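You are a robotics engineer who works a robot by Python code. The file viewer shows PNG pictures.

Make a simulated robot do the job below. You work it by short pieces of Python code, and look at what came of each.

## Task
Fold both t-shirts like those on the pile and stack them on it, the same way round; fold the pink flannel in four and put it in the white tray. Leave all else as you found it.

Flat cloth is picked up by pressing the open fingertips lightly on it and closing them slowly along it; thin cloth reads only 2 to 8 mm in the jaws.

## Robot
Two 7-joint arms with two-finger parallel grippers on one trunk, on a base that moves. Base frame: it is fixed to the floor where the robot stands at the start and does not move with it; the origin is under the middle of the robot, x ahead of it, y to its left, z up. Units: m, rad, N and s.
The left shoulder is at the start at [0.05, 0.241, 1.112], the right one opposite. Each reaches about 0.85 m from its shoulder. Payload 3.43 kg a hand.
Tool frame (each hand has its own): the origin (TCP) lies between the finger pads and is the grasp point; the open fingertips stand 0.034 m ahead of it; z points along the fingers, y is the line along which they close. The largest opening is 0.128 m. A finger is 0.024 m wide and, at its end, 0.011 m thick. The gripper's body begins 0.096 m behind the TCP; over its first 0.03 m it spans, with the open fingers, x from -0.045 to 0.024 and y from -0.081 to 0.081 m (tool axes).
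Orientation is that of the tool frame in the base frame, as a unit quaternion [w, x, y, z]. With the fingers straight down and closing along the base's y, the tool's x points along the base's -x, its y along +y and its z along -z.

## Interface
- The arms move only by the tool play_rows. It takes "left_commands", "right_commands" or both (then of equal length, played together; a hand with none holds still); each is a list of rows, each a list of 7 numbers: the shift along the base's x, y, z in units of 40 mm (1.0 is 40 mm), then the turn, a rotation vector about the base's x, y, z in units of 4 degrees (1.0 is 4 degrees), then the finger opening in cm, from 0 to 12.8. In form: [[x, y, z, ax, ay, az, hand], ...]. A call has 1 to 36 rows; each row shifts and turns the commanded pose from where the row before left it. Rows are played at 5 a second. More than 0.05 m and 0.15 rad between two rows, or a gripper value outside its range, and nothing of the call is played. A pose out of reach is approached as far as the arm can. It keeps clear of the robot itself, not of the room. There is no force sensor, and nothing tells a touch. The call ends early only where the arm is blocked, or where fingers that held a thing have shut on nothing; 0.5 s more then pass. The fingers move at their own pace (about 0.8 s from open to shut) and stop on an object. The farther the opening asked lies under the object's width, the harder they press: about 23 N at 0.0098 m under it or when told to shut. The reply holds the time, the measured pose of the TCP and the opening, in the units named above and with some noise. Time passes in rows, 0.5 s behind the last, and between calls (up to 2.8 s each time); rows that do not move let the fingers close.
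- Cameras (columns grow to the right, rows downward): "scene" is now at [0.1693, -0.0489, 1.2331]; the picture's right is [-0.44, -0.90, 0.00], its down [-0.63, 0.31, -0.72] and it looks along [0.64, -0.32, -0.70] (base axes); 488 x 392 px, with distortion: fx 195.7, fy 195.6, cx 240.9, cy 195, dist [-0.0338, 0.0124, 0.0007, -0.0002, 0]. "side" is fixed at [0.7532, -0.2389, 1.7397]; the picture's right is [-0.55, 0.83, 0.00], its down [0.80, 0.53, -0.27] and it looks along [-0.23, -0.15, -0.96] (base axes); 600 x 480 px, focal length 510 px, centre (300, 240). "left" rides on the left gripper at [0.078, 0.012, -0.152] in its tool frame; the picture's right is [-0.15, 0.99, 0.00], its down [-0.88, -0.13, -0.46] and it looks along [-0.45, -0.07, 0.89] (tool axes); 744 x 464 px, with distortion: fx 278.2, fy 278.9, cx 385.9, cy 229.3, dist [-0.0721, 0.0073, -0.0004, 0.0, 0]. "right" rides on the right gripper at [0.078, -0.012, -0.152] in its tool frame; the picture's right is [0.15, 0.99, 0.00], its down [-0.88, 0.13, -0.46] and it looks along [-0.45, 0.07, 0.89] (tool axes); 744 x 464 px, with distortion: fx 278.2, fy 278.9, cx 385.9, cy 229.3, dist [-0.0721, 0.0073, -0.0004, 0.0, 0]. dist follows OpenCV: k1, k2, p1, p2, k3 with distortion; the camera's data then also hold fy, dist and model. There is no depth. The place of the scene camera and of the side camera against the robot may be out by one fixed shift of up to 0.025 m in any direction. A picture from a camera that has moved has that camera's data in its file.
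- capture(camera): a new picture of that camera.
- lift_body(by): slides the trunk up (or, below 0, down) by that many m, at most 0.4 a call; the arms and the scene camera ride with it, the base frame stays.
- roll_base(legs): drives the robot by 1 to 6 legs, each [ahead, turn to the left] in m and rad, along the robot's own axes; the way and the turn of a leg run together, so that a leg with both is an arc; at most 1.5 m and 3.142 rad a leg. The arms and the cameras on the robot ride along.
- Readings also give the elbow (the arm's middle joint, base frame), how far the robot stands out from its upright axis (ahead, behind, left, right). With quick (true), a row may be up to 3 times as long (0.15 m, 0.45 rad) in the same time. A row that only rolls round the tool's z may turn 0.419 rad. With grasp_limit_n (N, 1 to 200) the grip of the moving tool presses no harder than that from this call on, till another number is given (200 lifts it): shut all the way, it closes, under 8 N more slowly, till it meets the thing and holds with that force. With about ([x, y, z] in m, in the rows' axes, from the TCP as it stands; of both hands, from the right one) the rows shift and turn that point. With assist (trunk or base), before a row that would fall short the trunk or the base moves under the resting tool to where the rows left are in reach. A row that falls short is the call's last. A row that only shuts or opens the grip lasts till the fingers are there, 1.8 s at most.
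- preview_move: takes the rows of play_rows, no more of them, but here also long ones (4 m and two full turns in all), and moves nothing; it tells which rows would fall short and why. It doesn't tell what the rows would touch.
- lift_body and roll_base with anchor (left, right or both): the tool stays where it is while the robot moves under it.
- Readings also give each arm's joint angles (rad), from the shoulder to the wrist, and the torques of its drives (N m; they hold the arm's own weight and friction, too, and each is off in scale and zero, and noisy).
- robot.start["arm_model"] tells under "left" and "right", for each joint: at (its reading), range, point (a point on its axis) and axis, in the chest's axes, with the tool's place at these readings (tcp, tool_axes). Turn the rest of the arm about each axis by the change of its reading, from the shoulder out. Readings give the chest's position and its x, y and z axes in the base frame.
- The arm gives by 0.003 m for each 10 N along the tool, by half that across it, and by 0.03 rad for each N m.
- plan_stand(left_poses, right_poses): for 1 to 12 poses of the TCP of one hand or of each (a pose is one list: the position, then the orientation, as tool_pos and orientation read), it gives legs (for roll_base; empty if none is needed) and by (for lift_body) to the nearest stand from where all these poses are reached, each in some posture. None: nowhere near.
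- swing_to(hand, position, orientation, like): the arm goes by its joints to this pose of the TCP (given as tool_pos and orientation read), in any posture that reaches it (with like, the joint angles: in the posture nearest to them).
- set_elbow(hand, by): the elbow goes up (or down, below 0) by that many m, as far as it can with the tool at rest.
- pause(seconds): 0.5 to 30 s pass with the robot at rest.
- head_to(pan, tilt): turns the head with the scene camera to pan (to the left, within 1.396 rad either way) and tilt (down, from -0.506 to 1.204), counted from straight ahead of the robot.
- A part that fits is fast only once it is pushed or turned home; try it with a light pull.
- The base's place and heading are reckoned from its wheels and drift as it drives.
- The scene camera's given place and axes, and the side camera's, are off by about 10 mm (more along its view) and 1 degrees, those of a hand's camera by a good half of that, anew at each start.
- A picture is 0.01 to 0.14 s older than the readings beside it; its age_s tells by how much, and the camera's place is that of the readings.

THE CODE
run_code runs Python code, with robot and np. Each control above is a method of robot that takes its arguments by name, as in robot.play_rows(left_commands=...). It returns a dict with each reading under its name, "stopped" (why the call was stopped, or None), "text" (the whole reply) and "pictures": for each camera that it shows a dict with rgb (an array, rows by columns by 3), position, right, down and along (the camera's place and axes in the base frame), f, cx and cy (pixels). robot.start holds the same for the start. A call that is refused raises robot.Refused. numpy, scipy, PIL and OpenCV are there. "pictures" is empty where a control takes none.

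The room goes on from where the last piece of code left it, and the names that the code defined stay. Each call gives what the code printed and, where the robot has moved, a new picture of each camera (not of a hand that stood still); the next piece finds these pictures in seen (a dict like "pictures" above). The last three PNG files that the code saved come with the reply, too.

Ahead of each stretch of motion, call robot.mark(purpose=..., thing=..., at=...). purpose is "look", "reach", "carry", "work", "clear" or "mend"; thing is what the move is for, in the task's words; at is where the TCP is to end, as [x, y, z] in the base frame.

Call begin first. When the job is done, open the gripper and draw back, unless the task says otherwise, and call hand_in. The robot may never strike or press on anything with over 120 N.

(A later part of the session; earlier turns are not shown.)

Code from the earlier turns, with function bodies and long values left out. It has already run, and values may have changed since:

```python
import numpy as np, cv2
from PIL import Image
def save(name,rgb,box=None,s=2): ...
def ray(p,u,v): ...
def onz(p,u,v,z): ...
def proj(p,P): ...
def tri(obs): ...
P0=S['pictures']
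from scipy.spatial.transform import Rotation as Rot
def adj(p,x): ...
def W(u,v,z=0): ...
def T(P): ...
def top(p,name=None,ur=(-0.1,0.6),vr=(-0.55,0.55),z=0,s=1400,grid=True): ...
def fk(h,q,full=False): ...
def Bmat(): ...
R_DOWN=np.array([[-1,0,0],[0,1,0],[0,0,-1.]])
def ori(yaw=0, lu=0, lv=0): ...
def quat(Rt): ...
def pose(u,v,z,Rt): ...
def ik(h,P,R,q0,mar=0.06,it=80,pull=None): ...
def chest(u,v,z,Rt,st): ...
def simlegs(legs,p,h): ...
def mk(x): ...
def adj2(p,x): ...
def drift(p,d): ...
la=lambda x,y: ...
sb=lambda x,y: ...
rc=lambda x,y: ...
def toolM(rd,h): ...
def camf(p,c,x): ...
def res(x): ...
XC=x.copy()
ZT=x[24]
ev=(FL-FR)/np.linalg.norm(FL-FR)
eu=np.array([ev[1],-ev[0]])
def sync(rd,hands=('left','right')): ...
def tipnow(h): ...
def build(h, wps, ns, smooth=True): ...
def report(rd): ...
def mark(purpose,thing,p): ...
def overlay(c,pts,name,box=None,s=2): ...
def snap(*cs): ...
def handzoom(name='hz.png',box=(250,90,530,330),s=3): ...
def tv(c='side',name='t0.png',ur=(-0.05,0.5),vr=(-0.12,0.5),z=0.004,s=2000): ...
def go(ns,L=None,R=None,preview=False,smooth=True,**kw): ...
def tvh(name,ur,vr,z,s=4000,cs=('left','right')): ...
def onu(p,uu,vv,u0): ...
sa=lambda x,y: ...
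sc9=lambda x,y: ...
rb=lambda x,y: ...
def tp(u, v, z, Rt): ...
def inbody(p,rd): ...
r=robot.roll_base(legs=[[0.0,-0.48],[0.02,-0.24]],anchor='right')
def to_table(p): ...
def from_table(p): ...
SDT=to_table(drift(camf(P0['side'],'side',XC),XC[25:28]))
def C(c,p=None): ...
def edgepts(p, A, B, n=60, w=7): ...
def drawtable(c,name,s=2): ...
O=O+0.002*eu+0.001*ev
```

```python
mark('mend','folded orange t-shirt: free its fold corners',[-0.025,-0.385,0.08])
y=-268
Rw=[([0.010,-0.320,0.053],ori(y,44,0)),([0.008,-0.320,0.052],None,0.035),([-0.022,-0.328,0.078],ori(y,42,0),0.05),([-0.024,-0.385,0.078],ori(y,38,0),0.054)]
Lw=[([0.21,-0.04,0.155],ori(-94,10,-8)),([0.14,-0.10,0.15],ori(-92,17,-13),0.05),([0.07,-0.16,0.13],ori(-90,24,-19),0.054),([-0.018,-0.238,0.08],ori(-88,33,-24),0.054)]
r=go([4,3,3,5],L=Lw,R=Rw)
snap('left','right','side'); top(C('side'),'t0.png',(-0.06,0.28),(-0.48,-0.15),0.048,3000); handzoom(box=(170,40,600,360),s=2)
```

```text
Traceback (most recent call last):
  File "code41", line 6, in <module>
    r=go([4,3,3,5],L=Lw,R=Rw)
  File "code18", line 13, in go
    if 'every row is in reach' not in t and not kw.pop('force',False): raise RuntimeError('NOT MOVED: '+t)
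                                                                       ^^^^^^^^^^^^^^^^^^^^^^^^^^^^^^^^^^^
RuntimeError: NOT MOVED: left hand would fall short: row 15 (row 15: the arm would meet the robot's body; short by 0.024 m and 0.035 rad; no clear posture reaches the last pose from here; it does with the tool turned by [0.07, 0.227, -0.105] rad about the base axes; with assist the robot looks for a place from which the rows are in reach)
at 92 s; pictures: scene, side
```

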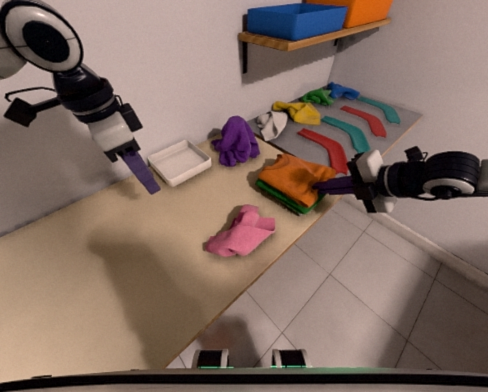

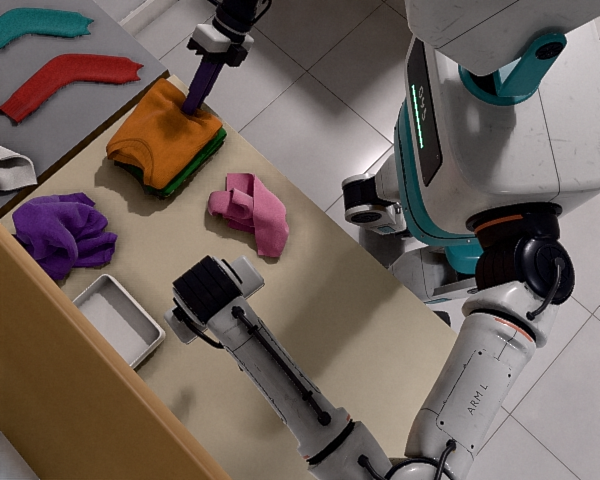

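```python
def chk(ns,L=None,R=None,smooth=True):
    args={}
    for h,w in(('left',L),('right',R)):
        if w is not None: args[h+'_commands'],_=build(h,w,ns,smooth)
    return robot.preview_move(**args)['text'][:260]
for lu,lv in((25,-28),(30,-38),(20,-20),(35,-48)):
    o=ori(-88,lu,lv); tip=np.array([0.008,-0.256,0.046]); pre=tip-0.04*o[:,2]
    Lw=[([0.21,-0.04,0.155],ori(-94,10,-8)),([0.14,-0.10,0.15],ori(-92,lu*.5,lv*.5),0.05),([0.07,-0.16,0.13],ori(-90,lu*.75,lv*.75),0.054),(pre,o,0.054),(tip,)]
    print(lu,lv,(tip-0.27*o[:,2]).round(3),chk([4,3,3,5,3],Lw,Rw+[([0.012,-0.385,0.046],)]))
```

```text
25 -28 [-0.102 -0.133  0.26 ] every row is in reach
30 -38 [-0.117 -0.097  0.225] every row is in reach
20 -20 [-0.082 -0.166  0.284] every row is in reach
35 -48 [-0.129 -0.068  0.183] every row is in reach
at 92 s; pictures: scene, side
```

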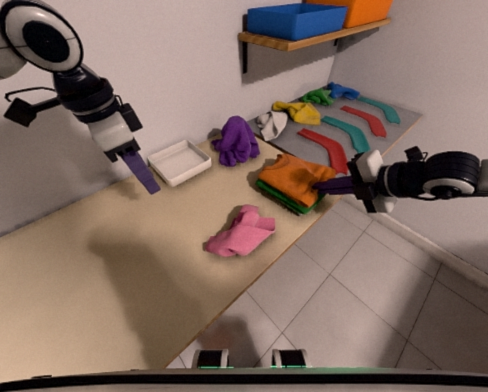

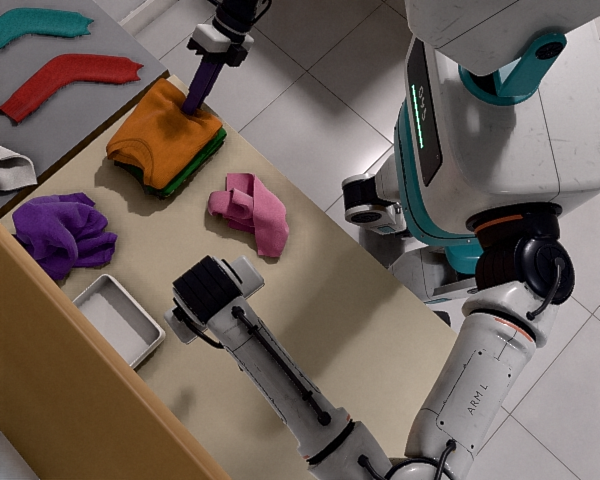

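```python
def ori2(yaw=0,lu=0,lv=0):
    return Rot.from_euler('y',-lu,degrees=True).as_matrix()@Rot.from_euler('x',lv,degrees=True).as_matrix()@Rot.from_euler('z',yaw,degrees=True).as_matrix()@R_DOWN
oL=ori2(-88,38,-38); tip=np.array([0.008,-0.256,0.046]); pre=tip-0.045*oL[:,2]
Lw=[([0.21,-0.04,0.155],ori2(-94,10,-10)),([0.14,-0.10,0.15],ori2(-92,19,-19),0.05),([0.07,-0.16,0.13],ori2(-90,28,-28),0.054),(pre,oL,0.054)]
r=go([4,3,3,5],L=Lw,R=Rw)
snap('left','right','side'); top(C('side'),'t0.png',(-0.06,0.28),(-0.48,-0.15),0.048,3000); handzoom(box=(170,40,600,360),s=2)
```

```text
left tip [-0.0135 -0.2289  0.0738] err [ 0.2 -0.6 -0.2] rot 0.2 w 0.0527 q [ 1.58 -0.28 -1.89  1.85  0.68 -1.67  1.19] tq [ 7.8  1.4  5.1  0.6 -1.1 -0.7  0.1] elb [0.12 0.03 0.34]
right tip [-0.0234 -0.3844  0.0776] err [ 0.6  0.5 -0.4] rot 0.2 w 0.0527 q [ 1.89  1.33 -2.09  1.97 -1.48  0.69  1.36] tq [ 8.4 -3.4  5.8 -0.  -0.1 -0.8 -0. ] elb [-0.48 -0.33  0.36]
t 95.4 stopped None
at 95 s; pictures: scene, right, left, side, t0.png, hz.png
```

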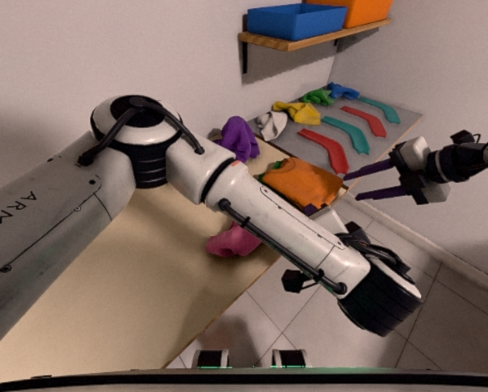

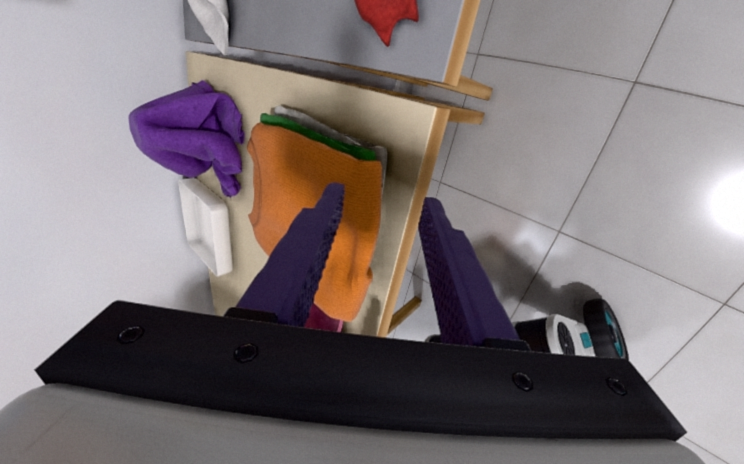

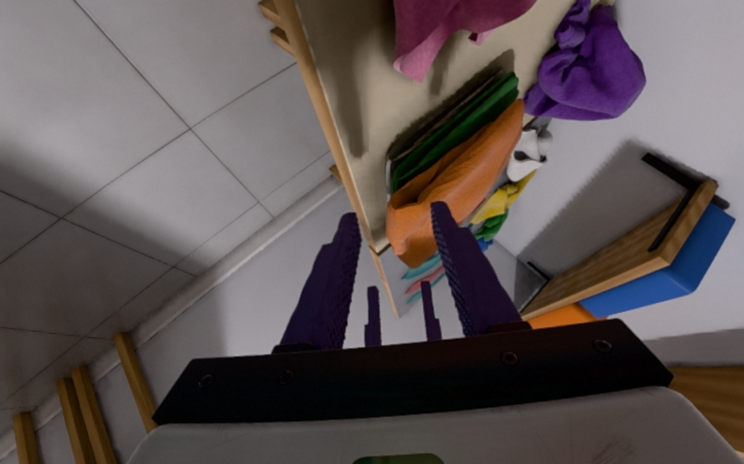

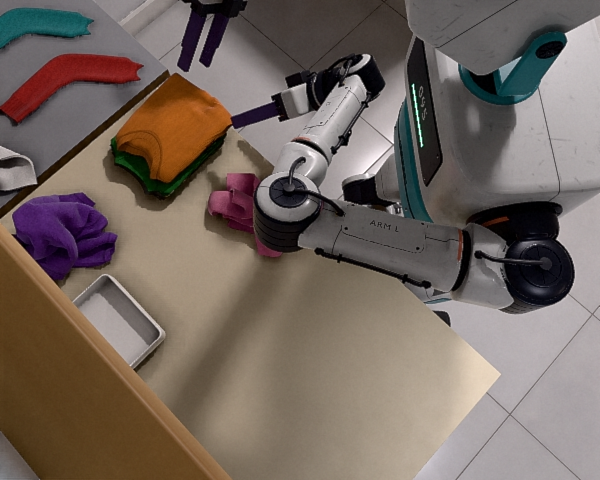

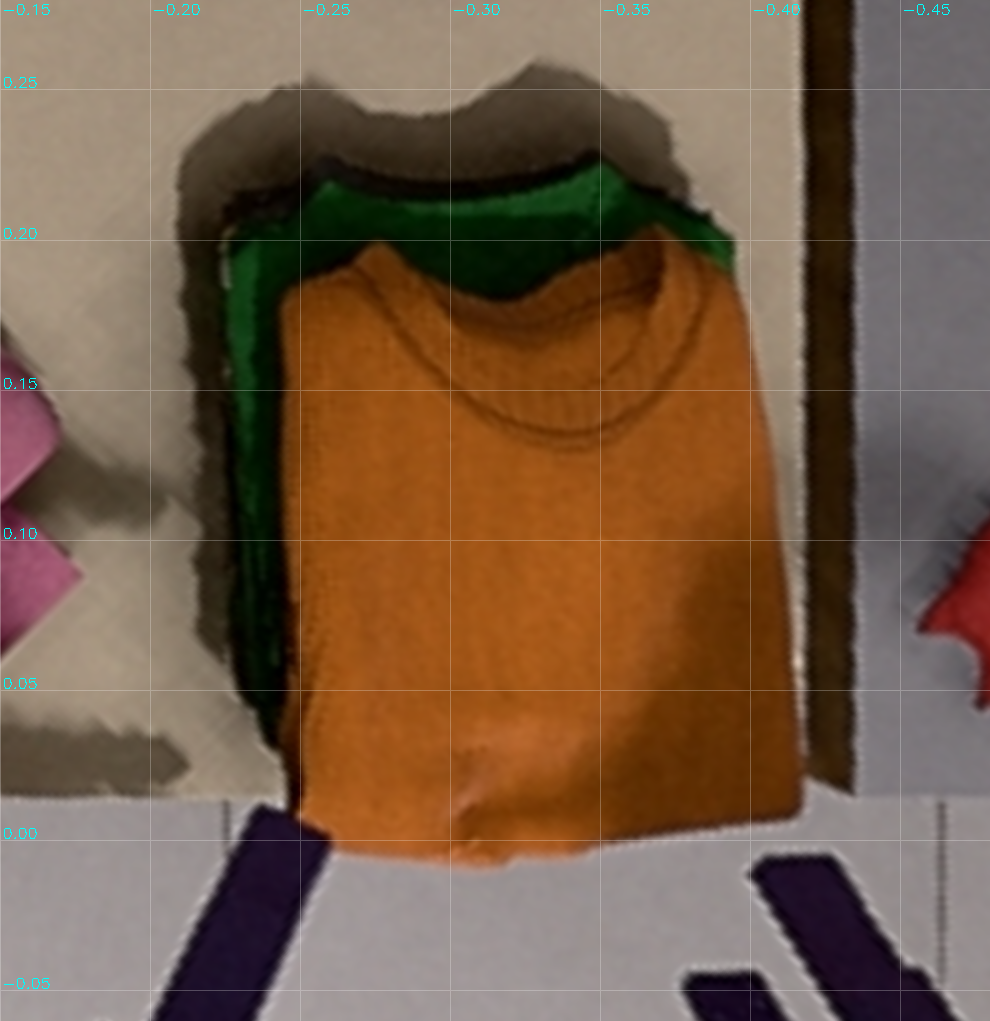

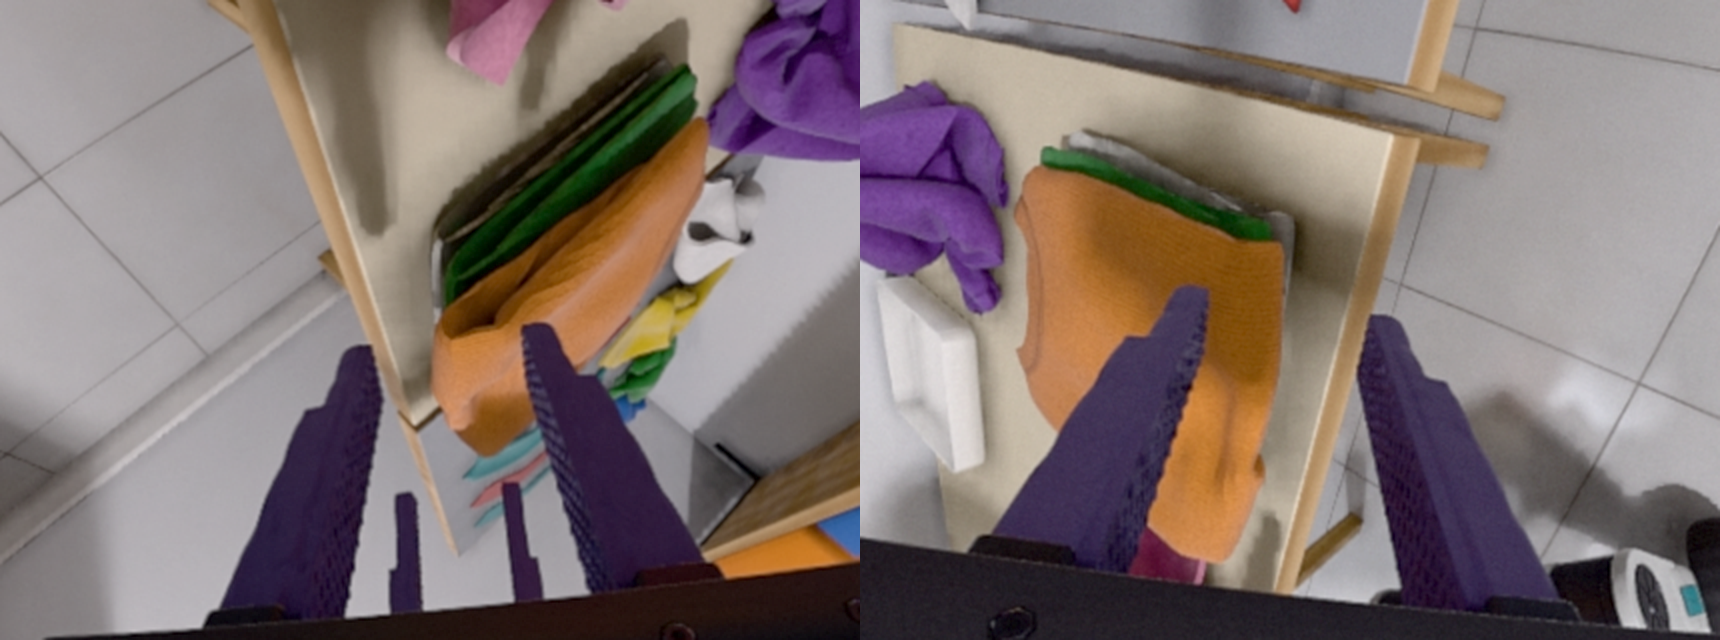

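```python
def sidepx(u,v,z): return proj(C('side'),W(u,v,z))[0]
X,e=tri([(C('side'),*sidepx(0.008,-0.417,0.048)),(C('right'),379.5,161)]); print('R corner',T(X).round(3),e)
X,e=tri([(C('left'),391,203),(C('right'),170+(1228-860)/2,40+556/2)]); print('L corner',T(X).round(3),e)
X,e=tri([(C('left'),391,203),(C('side'),*sidepx(0.003,-0.251,0.048))]); print('L corner',T(X).round(3),e)
X,e=tri([(C('left'),170+490/2,40+452/2),(C('right'),379.5,161)]); print('R corner',T(X).round(3),e)
save('a.png',seen['left']['rgb'],(360,50,560,290),s=5); save('b.png',seen['right']['rgb'],(230,90,430,330),s=5)
```

```text
R corner [ 0.008 -0.408  0.056] [0.0043, 0.0043]
L corner [-0.001 -0.244  0.055] [0.0018, 0.0018]
L corner [ 0.002 -0.252  0.049] [0.0017, 0.0017]
R corner [ 0.005 -0.406  0.065] [0.0062, 0.0062]
at 95 s; pictures: a.png, b.png
```

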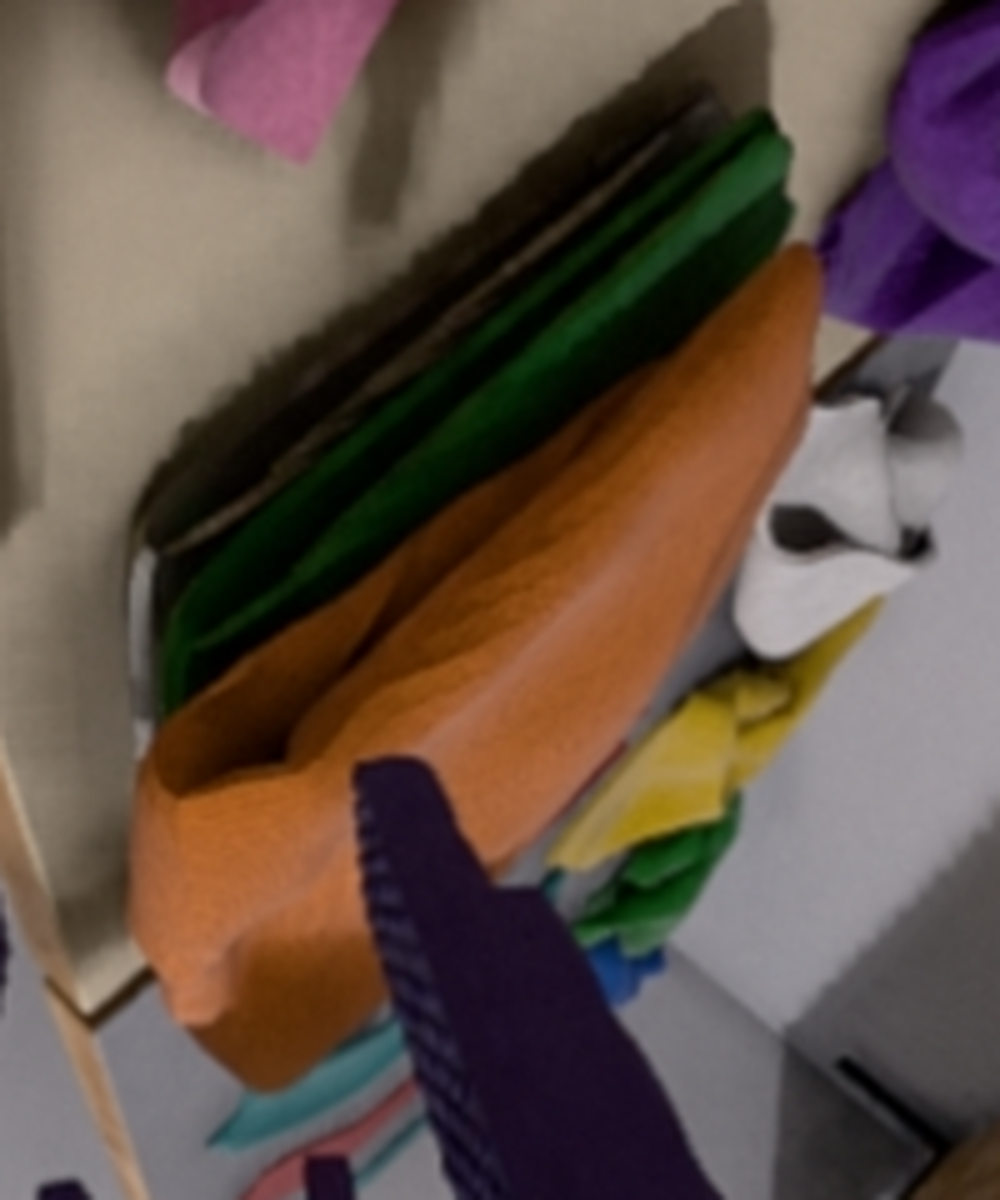

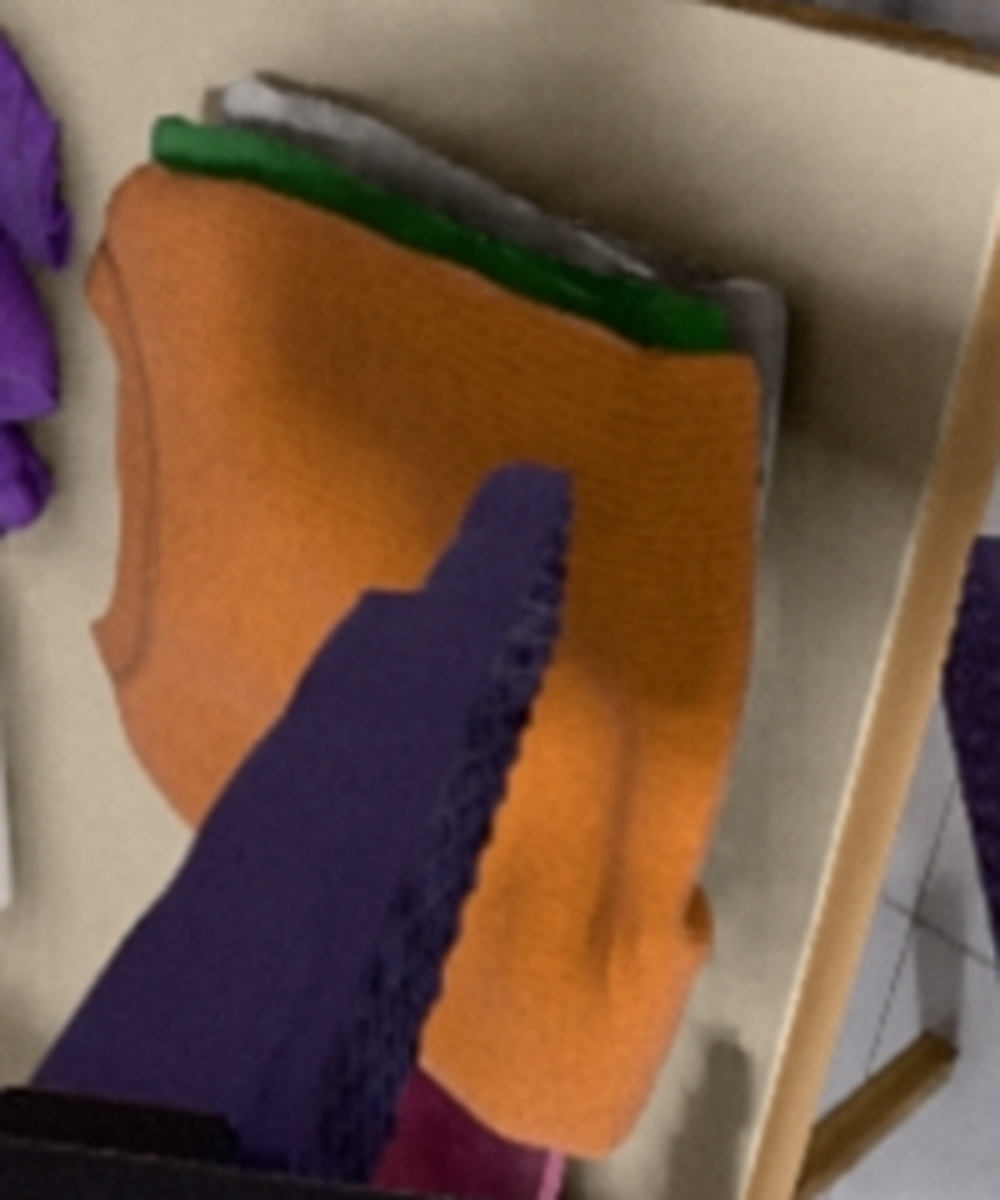

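```python
mark('mend','folded orange t-shirt: pinch both fold corners',[0.02,-0.268,0.042])
r=go([2,3,5,1,1],L=[([0.002,-0.252,0.058],),([0.020,-0.269,0.043],),(None,None,0.012),(None,None,0.0),None],R=[([0.004,-0.39,0.067],),([0.027,-0.392,0.045],),(None,None,0.012),(None,None,0.0),None])
snap('left','right','side'); handzoom(box=(220,60,560,330),s=3)
```

```text
left tip [ 0.0189 -0.2704  0.0498] err [-1.3 -1.   6.3] rot 1.0 w 0.0087 q [ 1.54 -0.25 -1.94  1.69  0.6  -1.51  1.12] tq [4.6 1.4 1.2 0.8 2.  0.2 0.1] elb [0.13 0.04 0.32]
right tip [ 0.0282 -0.3915  0.049 ] err [1.  0.5 3.8] rot 0.5 w 0.0081 q [ 1.78  1.13 -2.08  1.82 -1.49  0.57  1.42] tq [ 7.3 -2.4  3.5 -0.5 -0.1  0.4 -0.1] elb [-0.42 -0.35  0.36]
t 100.1 stopped None
at 100 s; pictures: scene, right, left, side
```

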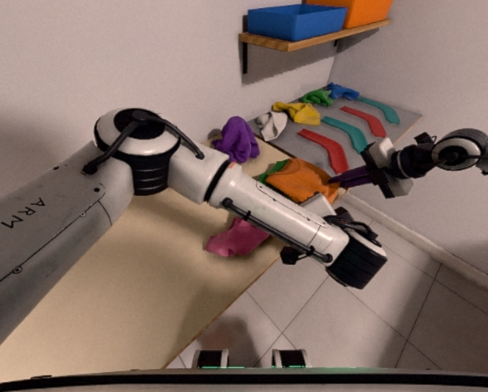

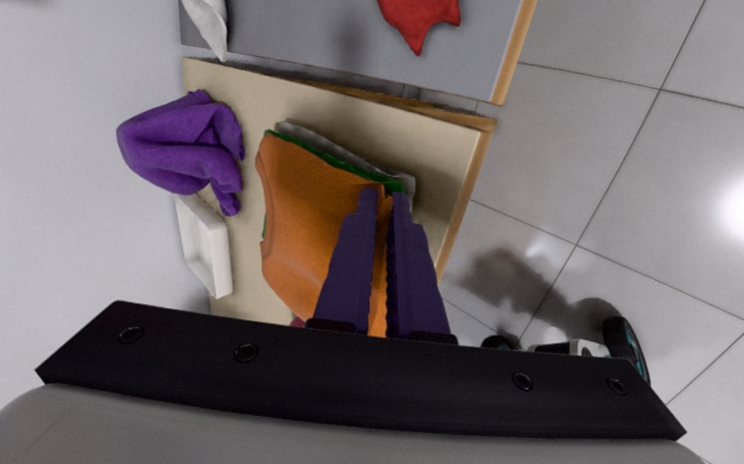

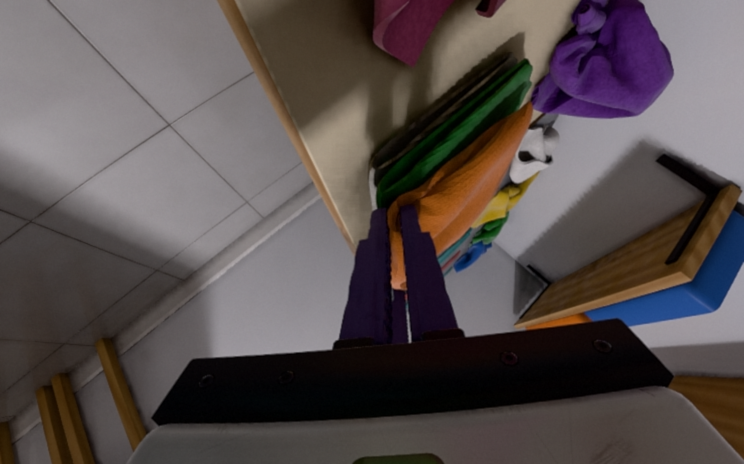

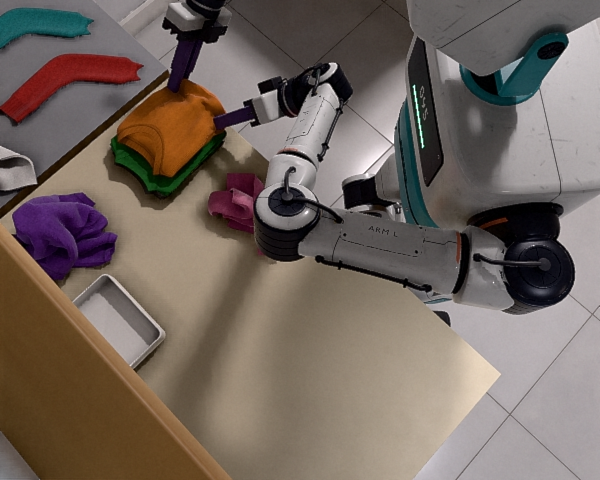

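```python
mark('mend','folded orange t-shirt: hang it flat from both corners',[0.23,-0.25,0.25])
Lw=[([0.035,-0.262,0.10],ori2(-88,36,-38)),([0.10,-0.255,0.19],ori2(-88,26,-36)),([0.215,-0.250,0.245],ori2(-88,16,-34))]
Rw=[([0.041,-0.390,0.10],ori2(-268,36,0)),([0.106,-0.386,0.19],ori2(-268,26,0)),([0.220,-0.381,0.245],ori2(-268,20,0))]
r=go([4,5,6],L=Lw,R=Rw)
snap('left','right','side','scene'); save('a.png',seen['side']['rgb'],(20,50,240,230),s=6); handzoom(box=(220,60,560,330),s=2)
```

```text
left tip [ 0.215  -0.2504  0.2448] err [ 0.2 -0.3 -0.3] rot 0.3 w 0.0074 q [ 1.78  0.36 -1.45  1.57  1.31 -1.29  0.37] tq [ 9.8  1.2  5.4 -0.5 -0.8  0.5  0.1] elb [0.25 0.18 0.4 ]
right tip [ 0.2202 -0.3804  0.2447] err [ 0.1  0.7 -0.3] rot 0.4 w 0.0074 q [ 1.92  0.13 -1.86  0.54 -1.07  1.42  1.19] tq [16.3 -0.6  2.5 -2.4 -0.  -0.4 -0.1] elb [-0.14 -0.26  0.44]
t 103.6 stopped None
at 106 s; pictures: scene, right, left, side, a.png, hz.png
```

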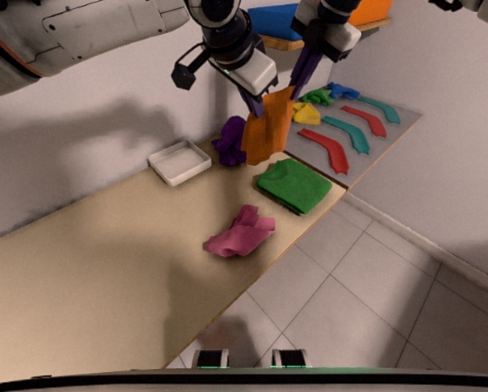

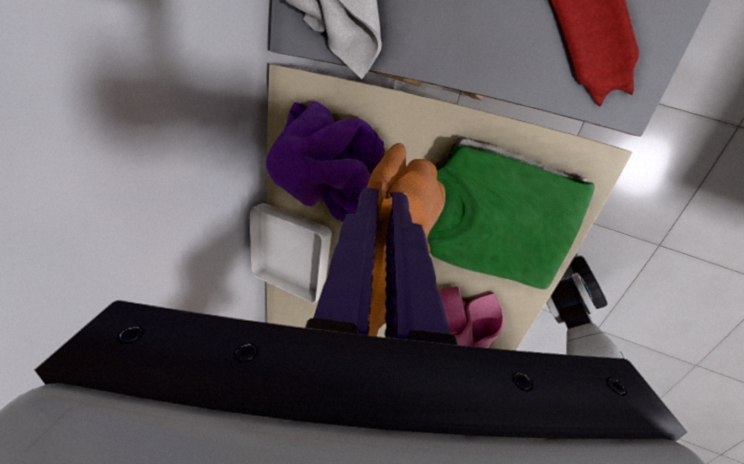

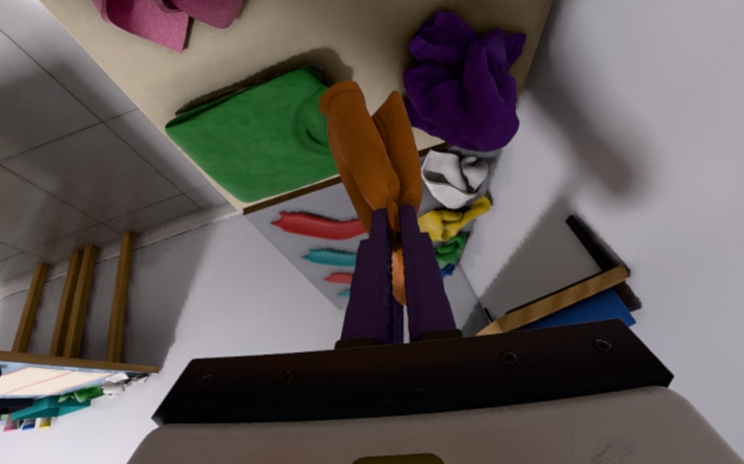

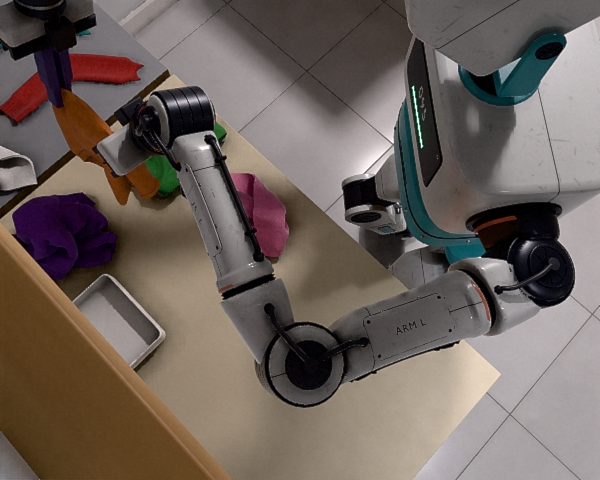

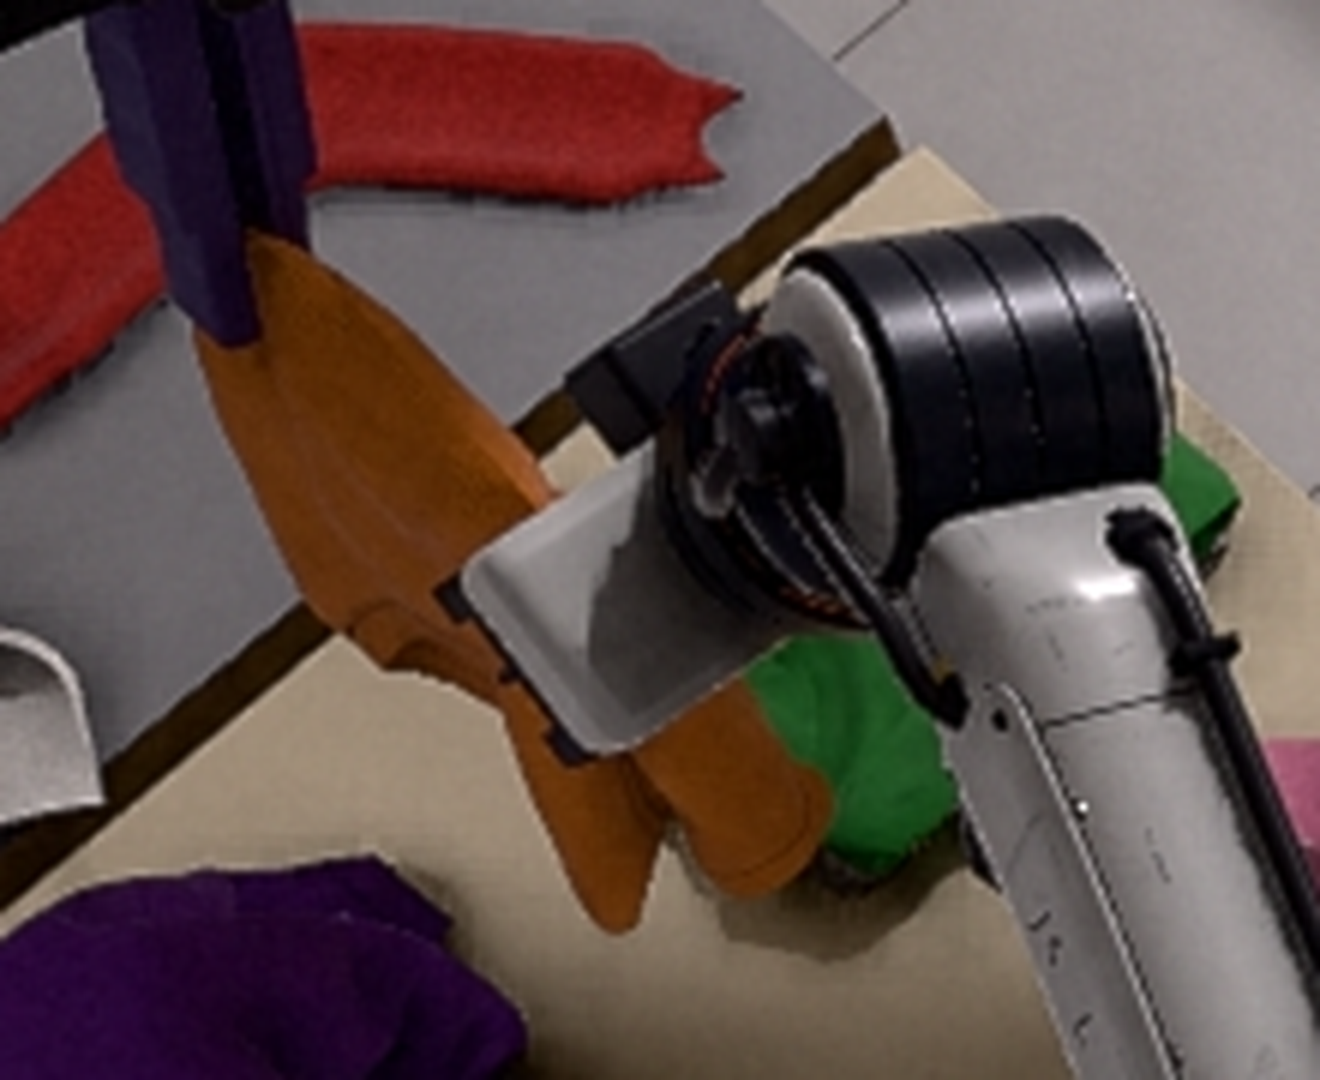

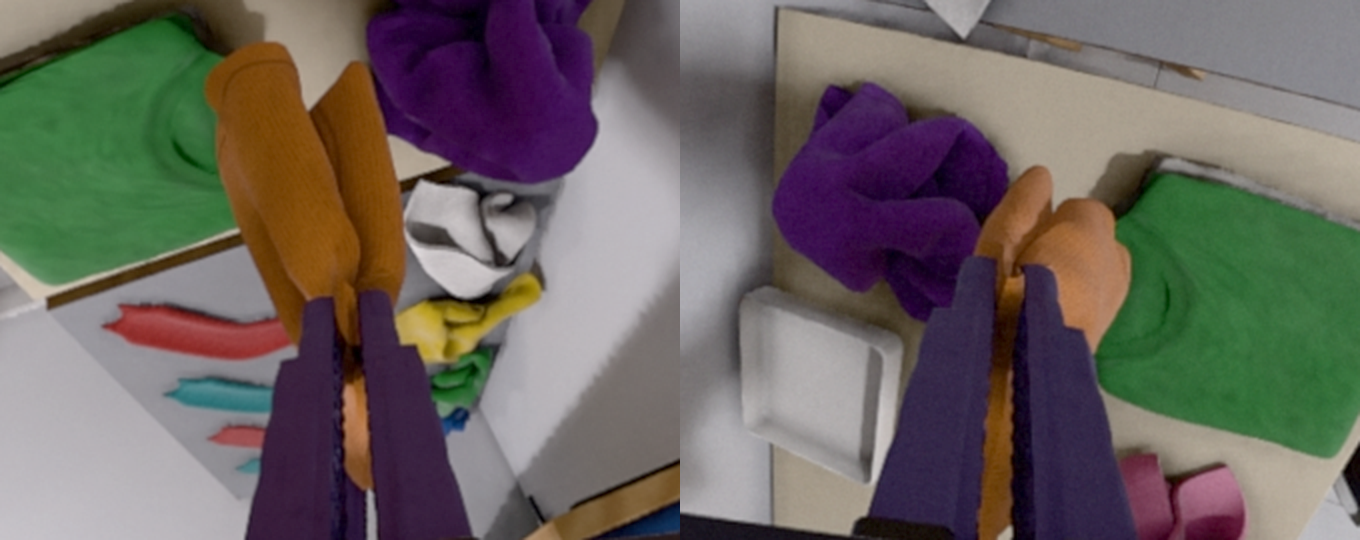

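```python
save('a.png',seen['scene']['rgb'],(215,70,335,200),s=8)
X,e=tri([(C('side'),20+750/6,50+880/6),(C('left'),220+265/2,60+48/2)]); print('hem L',T(X).round(3),e)
X,e=tri([(C('side'),20+620/6,50+930/6),(C('left'),220+355/2,60+62/2)]); print('shoulder L',T(X).round(3),e)
X,e=tri([(C('side'),20+825/6,50+800/6),(C('left'),220+210/2,60+85/2)]); print('hem L2',T(X).round(3),e)
```

```text
hem L [ 0.231 -0.244  0.075] [0.0041, 0.0041]
shoulder L [ 0.269 -0.247  0.103] [0.0046, 0.0046]
hem L2 [ 0.199 -0.221  0.126] [0.0051, 0.0051]
at 106 s; pictures: a.png
```

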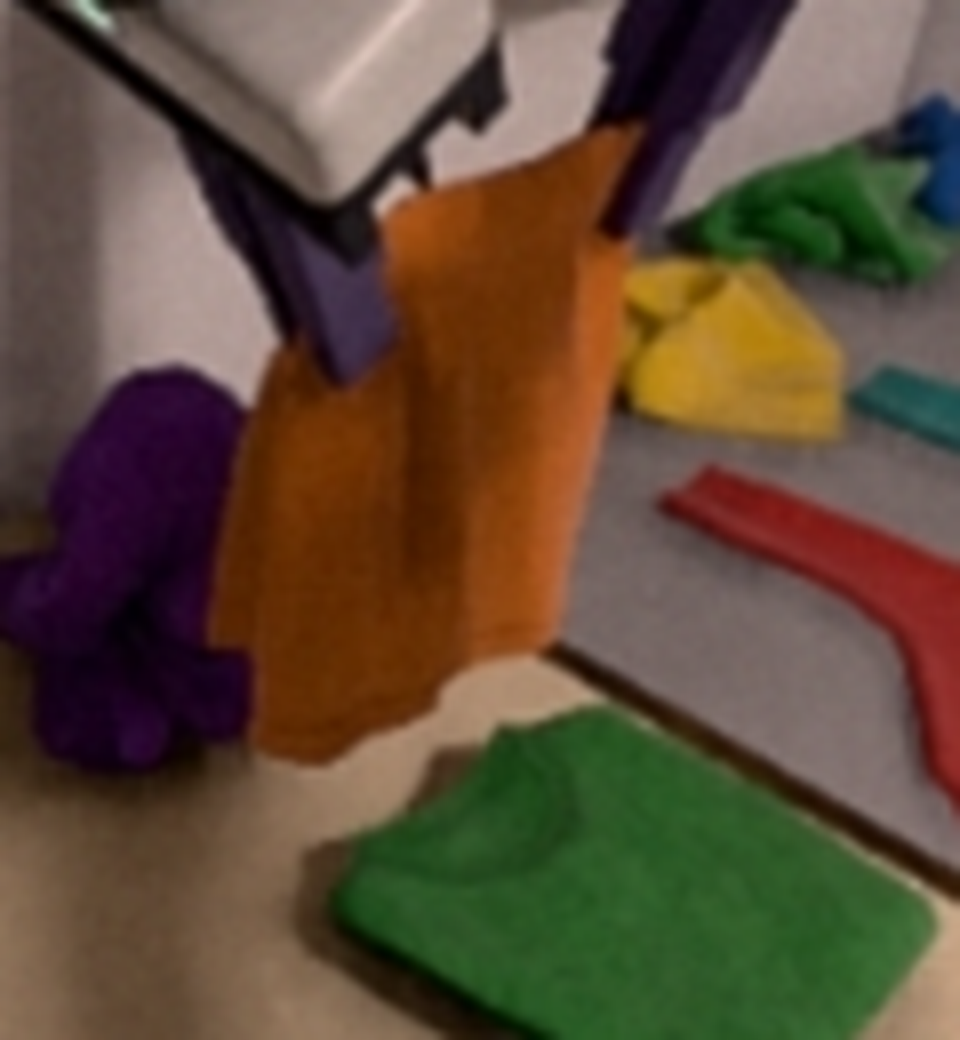

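```python
mark('carry','folded orange t-shirt onto the pile',[0.048,-0.32,0.058])
def laywps(arc,vc0,vc1,half,lvL=-34,lvR=0,skew=0.005,yl=-88,yr=-268):
    Lw=[];Rw=[]
    for i,(u,z,lu) in enumerate(arc):
        vc=vc0+(vc1-vc0)*i/(len(arc)-1)
        Lw.append(([u-skew/2,vc+half,z],ori2(yl,lu,lvL))); Rw.append(([u+skew/2,vc-half,z],ori2(yr,lu,lvR)))
    return Lw,Rw
arc=[(0.214,0.208,22),(0.170,0.198,27),(0.120,0.173,32),(0.078,0.130,37),(0.055,0.088,41),(0.048,0.060,43)]
Lw,Rw=laywps(arc,-0.316,-0.322,0.065,lvL=-36)
r=go([3,3,3,3,3,3],L=Lw,R=Rw)
snap('left','right','side'); top(C('side'),'t0.png',(-0.02,0.32),(-0.48,-0.15),0.052,3000); handzoom(box=(220,40,580,330),s=2)
```

```text
left tip [ 0.0454 -0.2567  0.0601] err [-0.   0.3  0.2] rot 0.3 w 0.0074 q [ 1.56 -0.22 -1.93  1.72  0.63 -1.58  1.06] tq [ 7.4  1.6  4.4  0.  -1.1 -0.7  0. ] elb [0.14 0.04 0.33]
right tip [ 0.0503 -0.3864  0.0606] err [-0.3  0.7  0.5] rot 0.3 w 0.0074 q [ 1.8   1.11 -2.11  1.83 -1.51  0.47  1.46] tq [ 9.5 -2.9  5.7 -1.3 -0.2 -0.8 -0.1] elb [-0.42 -0.36  0.36]
t 111.0 stopped None
at 113 s; pictures: scene, right, left, side, t0.png, hz.png
```

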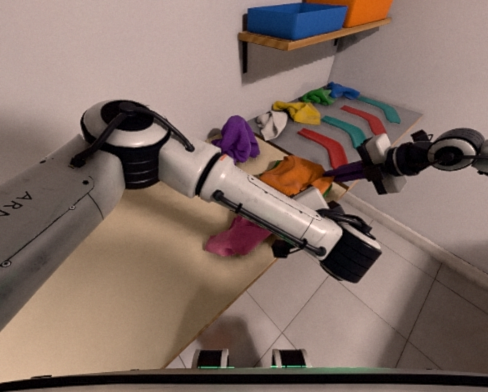

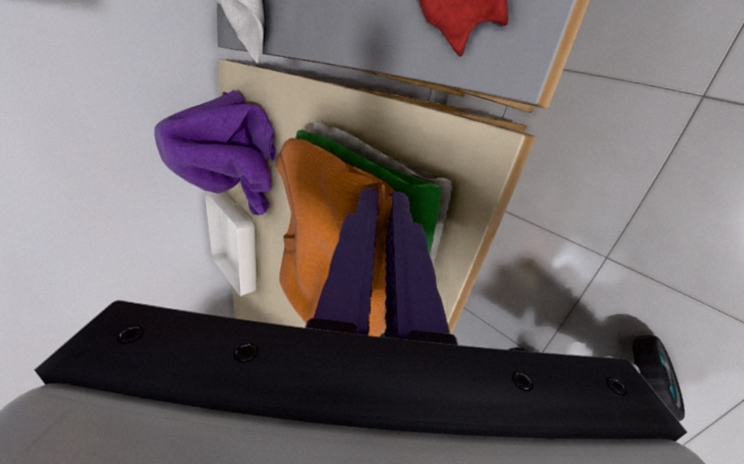

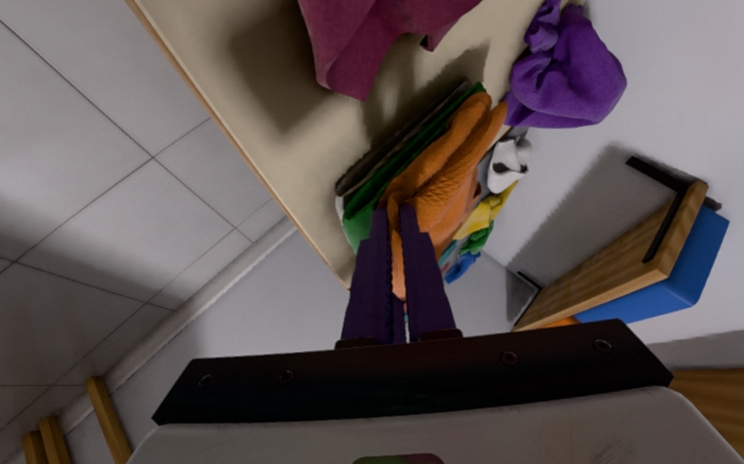

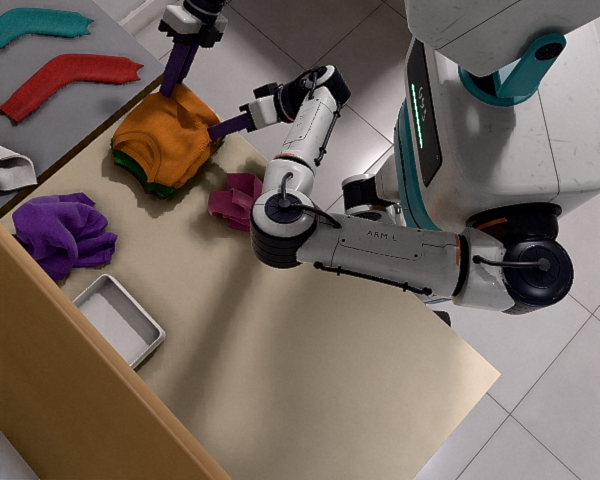

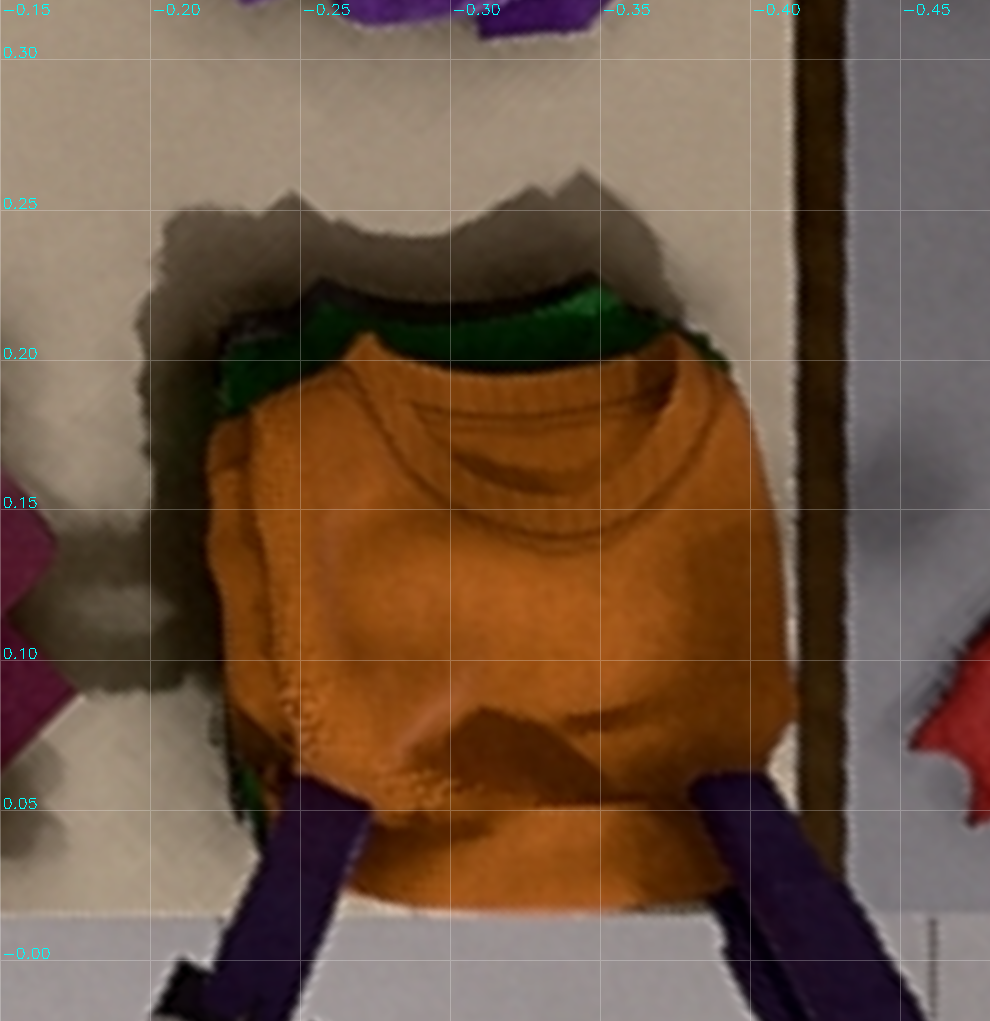

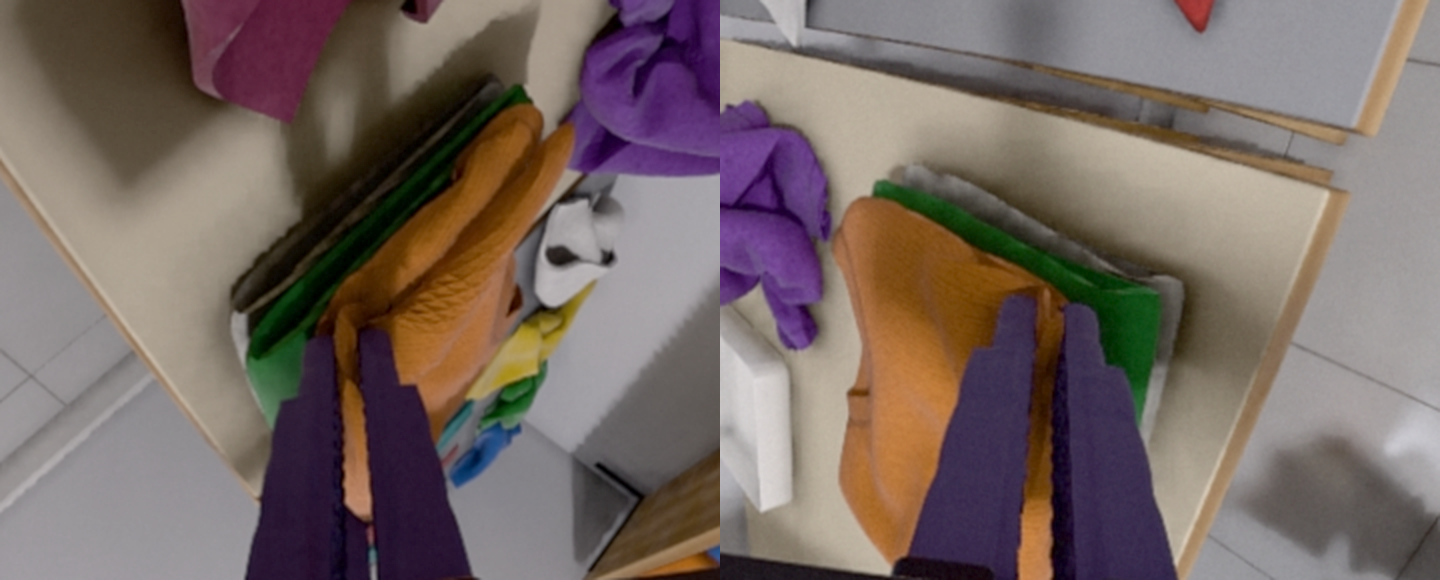

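```python
mark('clear','folded orange t-shirt',[0.0,-0.22,0.12])
pL,RL,_=tipnow('left'); pR,RR_,_=tipnow('right')
r=go([3,4,3],L=[(pL+[-0.006,0,0.004],None,0.032),(pL+[-0.036,0.026,0.026],ori2(-88,36,-38),0.04),(pL+[-0.02,0.06,0.075],ori2(-88,26,-32))],
 R=[(pR+[-0.006,0,0.004],None,0.032),(pR+[-0.045,0,0.032],None,0.04),(pR+[-0.035,0.01,0.08],ori2(-262,34,0))])
snap('left','right','side'); top(C('side'),'t0.png',(-0.02,0.32),(-0.48,-0.15),0.052,3000); handzoom(box=(220,40,580,330),s=2)
```

```text
left tip [ 0.0253 -0.1968  0.1353] err [-0.   0.3  0.3] rot 0.4 w 0.0384 q [ 1.63  0.   -1.59  2.    0.92 -1.66  1.04] tq [ 7.4  0.7  5.  -0.3 -0.9 -0.6  0.1] elb [0.19 0.09 0.35]
right tip [ 0.0147 -0.3768  0.1399] err [-0.8  0.3 -0.1] rot 0.2 w 0.0394 q [ 2.    1.16 -2.    1.9  -1.4   0.9   1.4 ] tq [ 9.6 -3.5  6.3 -1.4  0.  -0.7 -0.1] elb [-0.43 -0.35  0.39]
t 115.0 stopped None
at 115 s; pictures: scene, right, left, side, t0.png, hz.png
```

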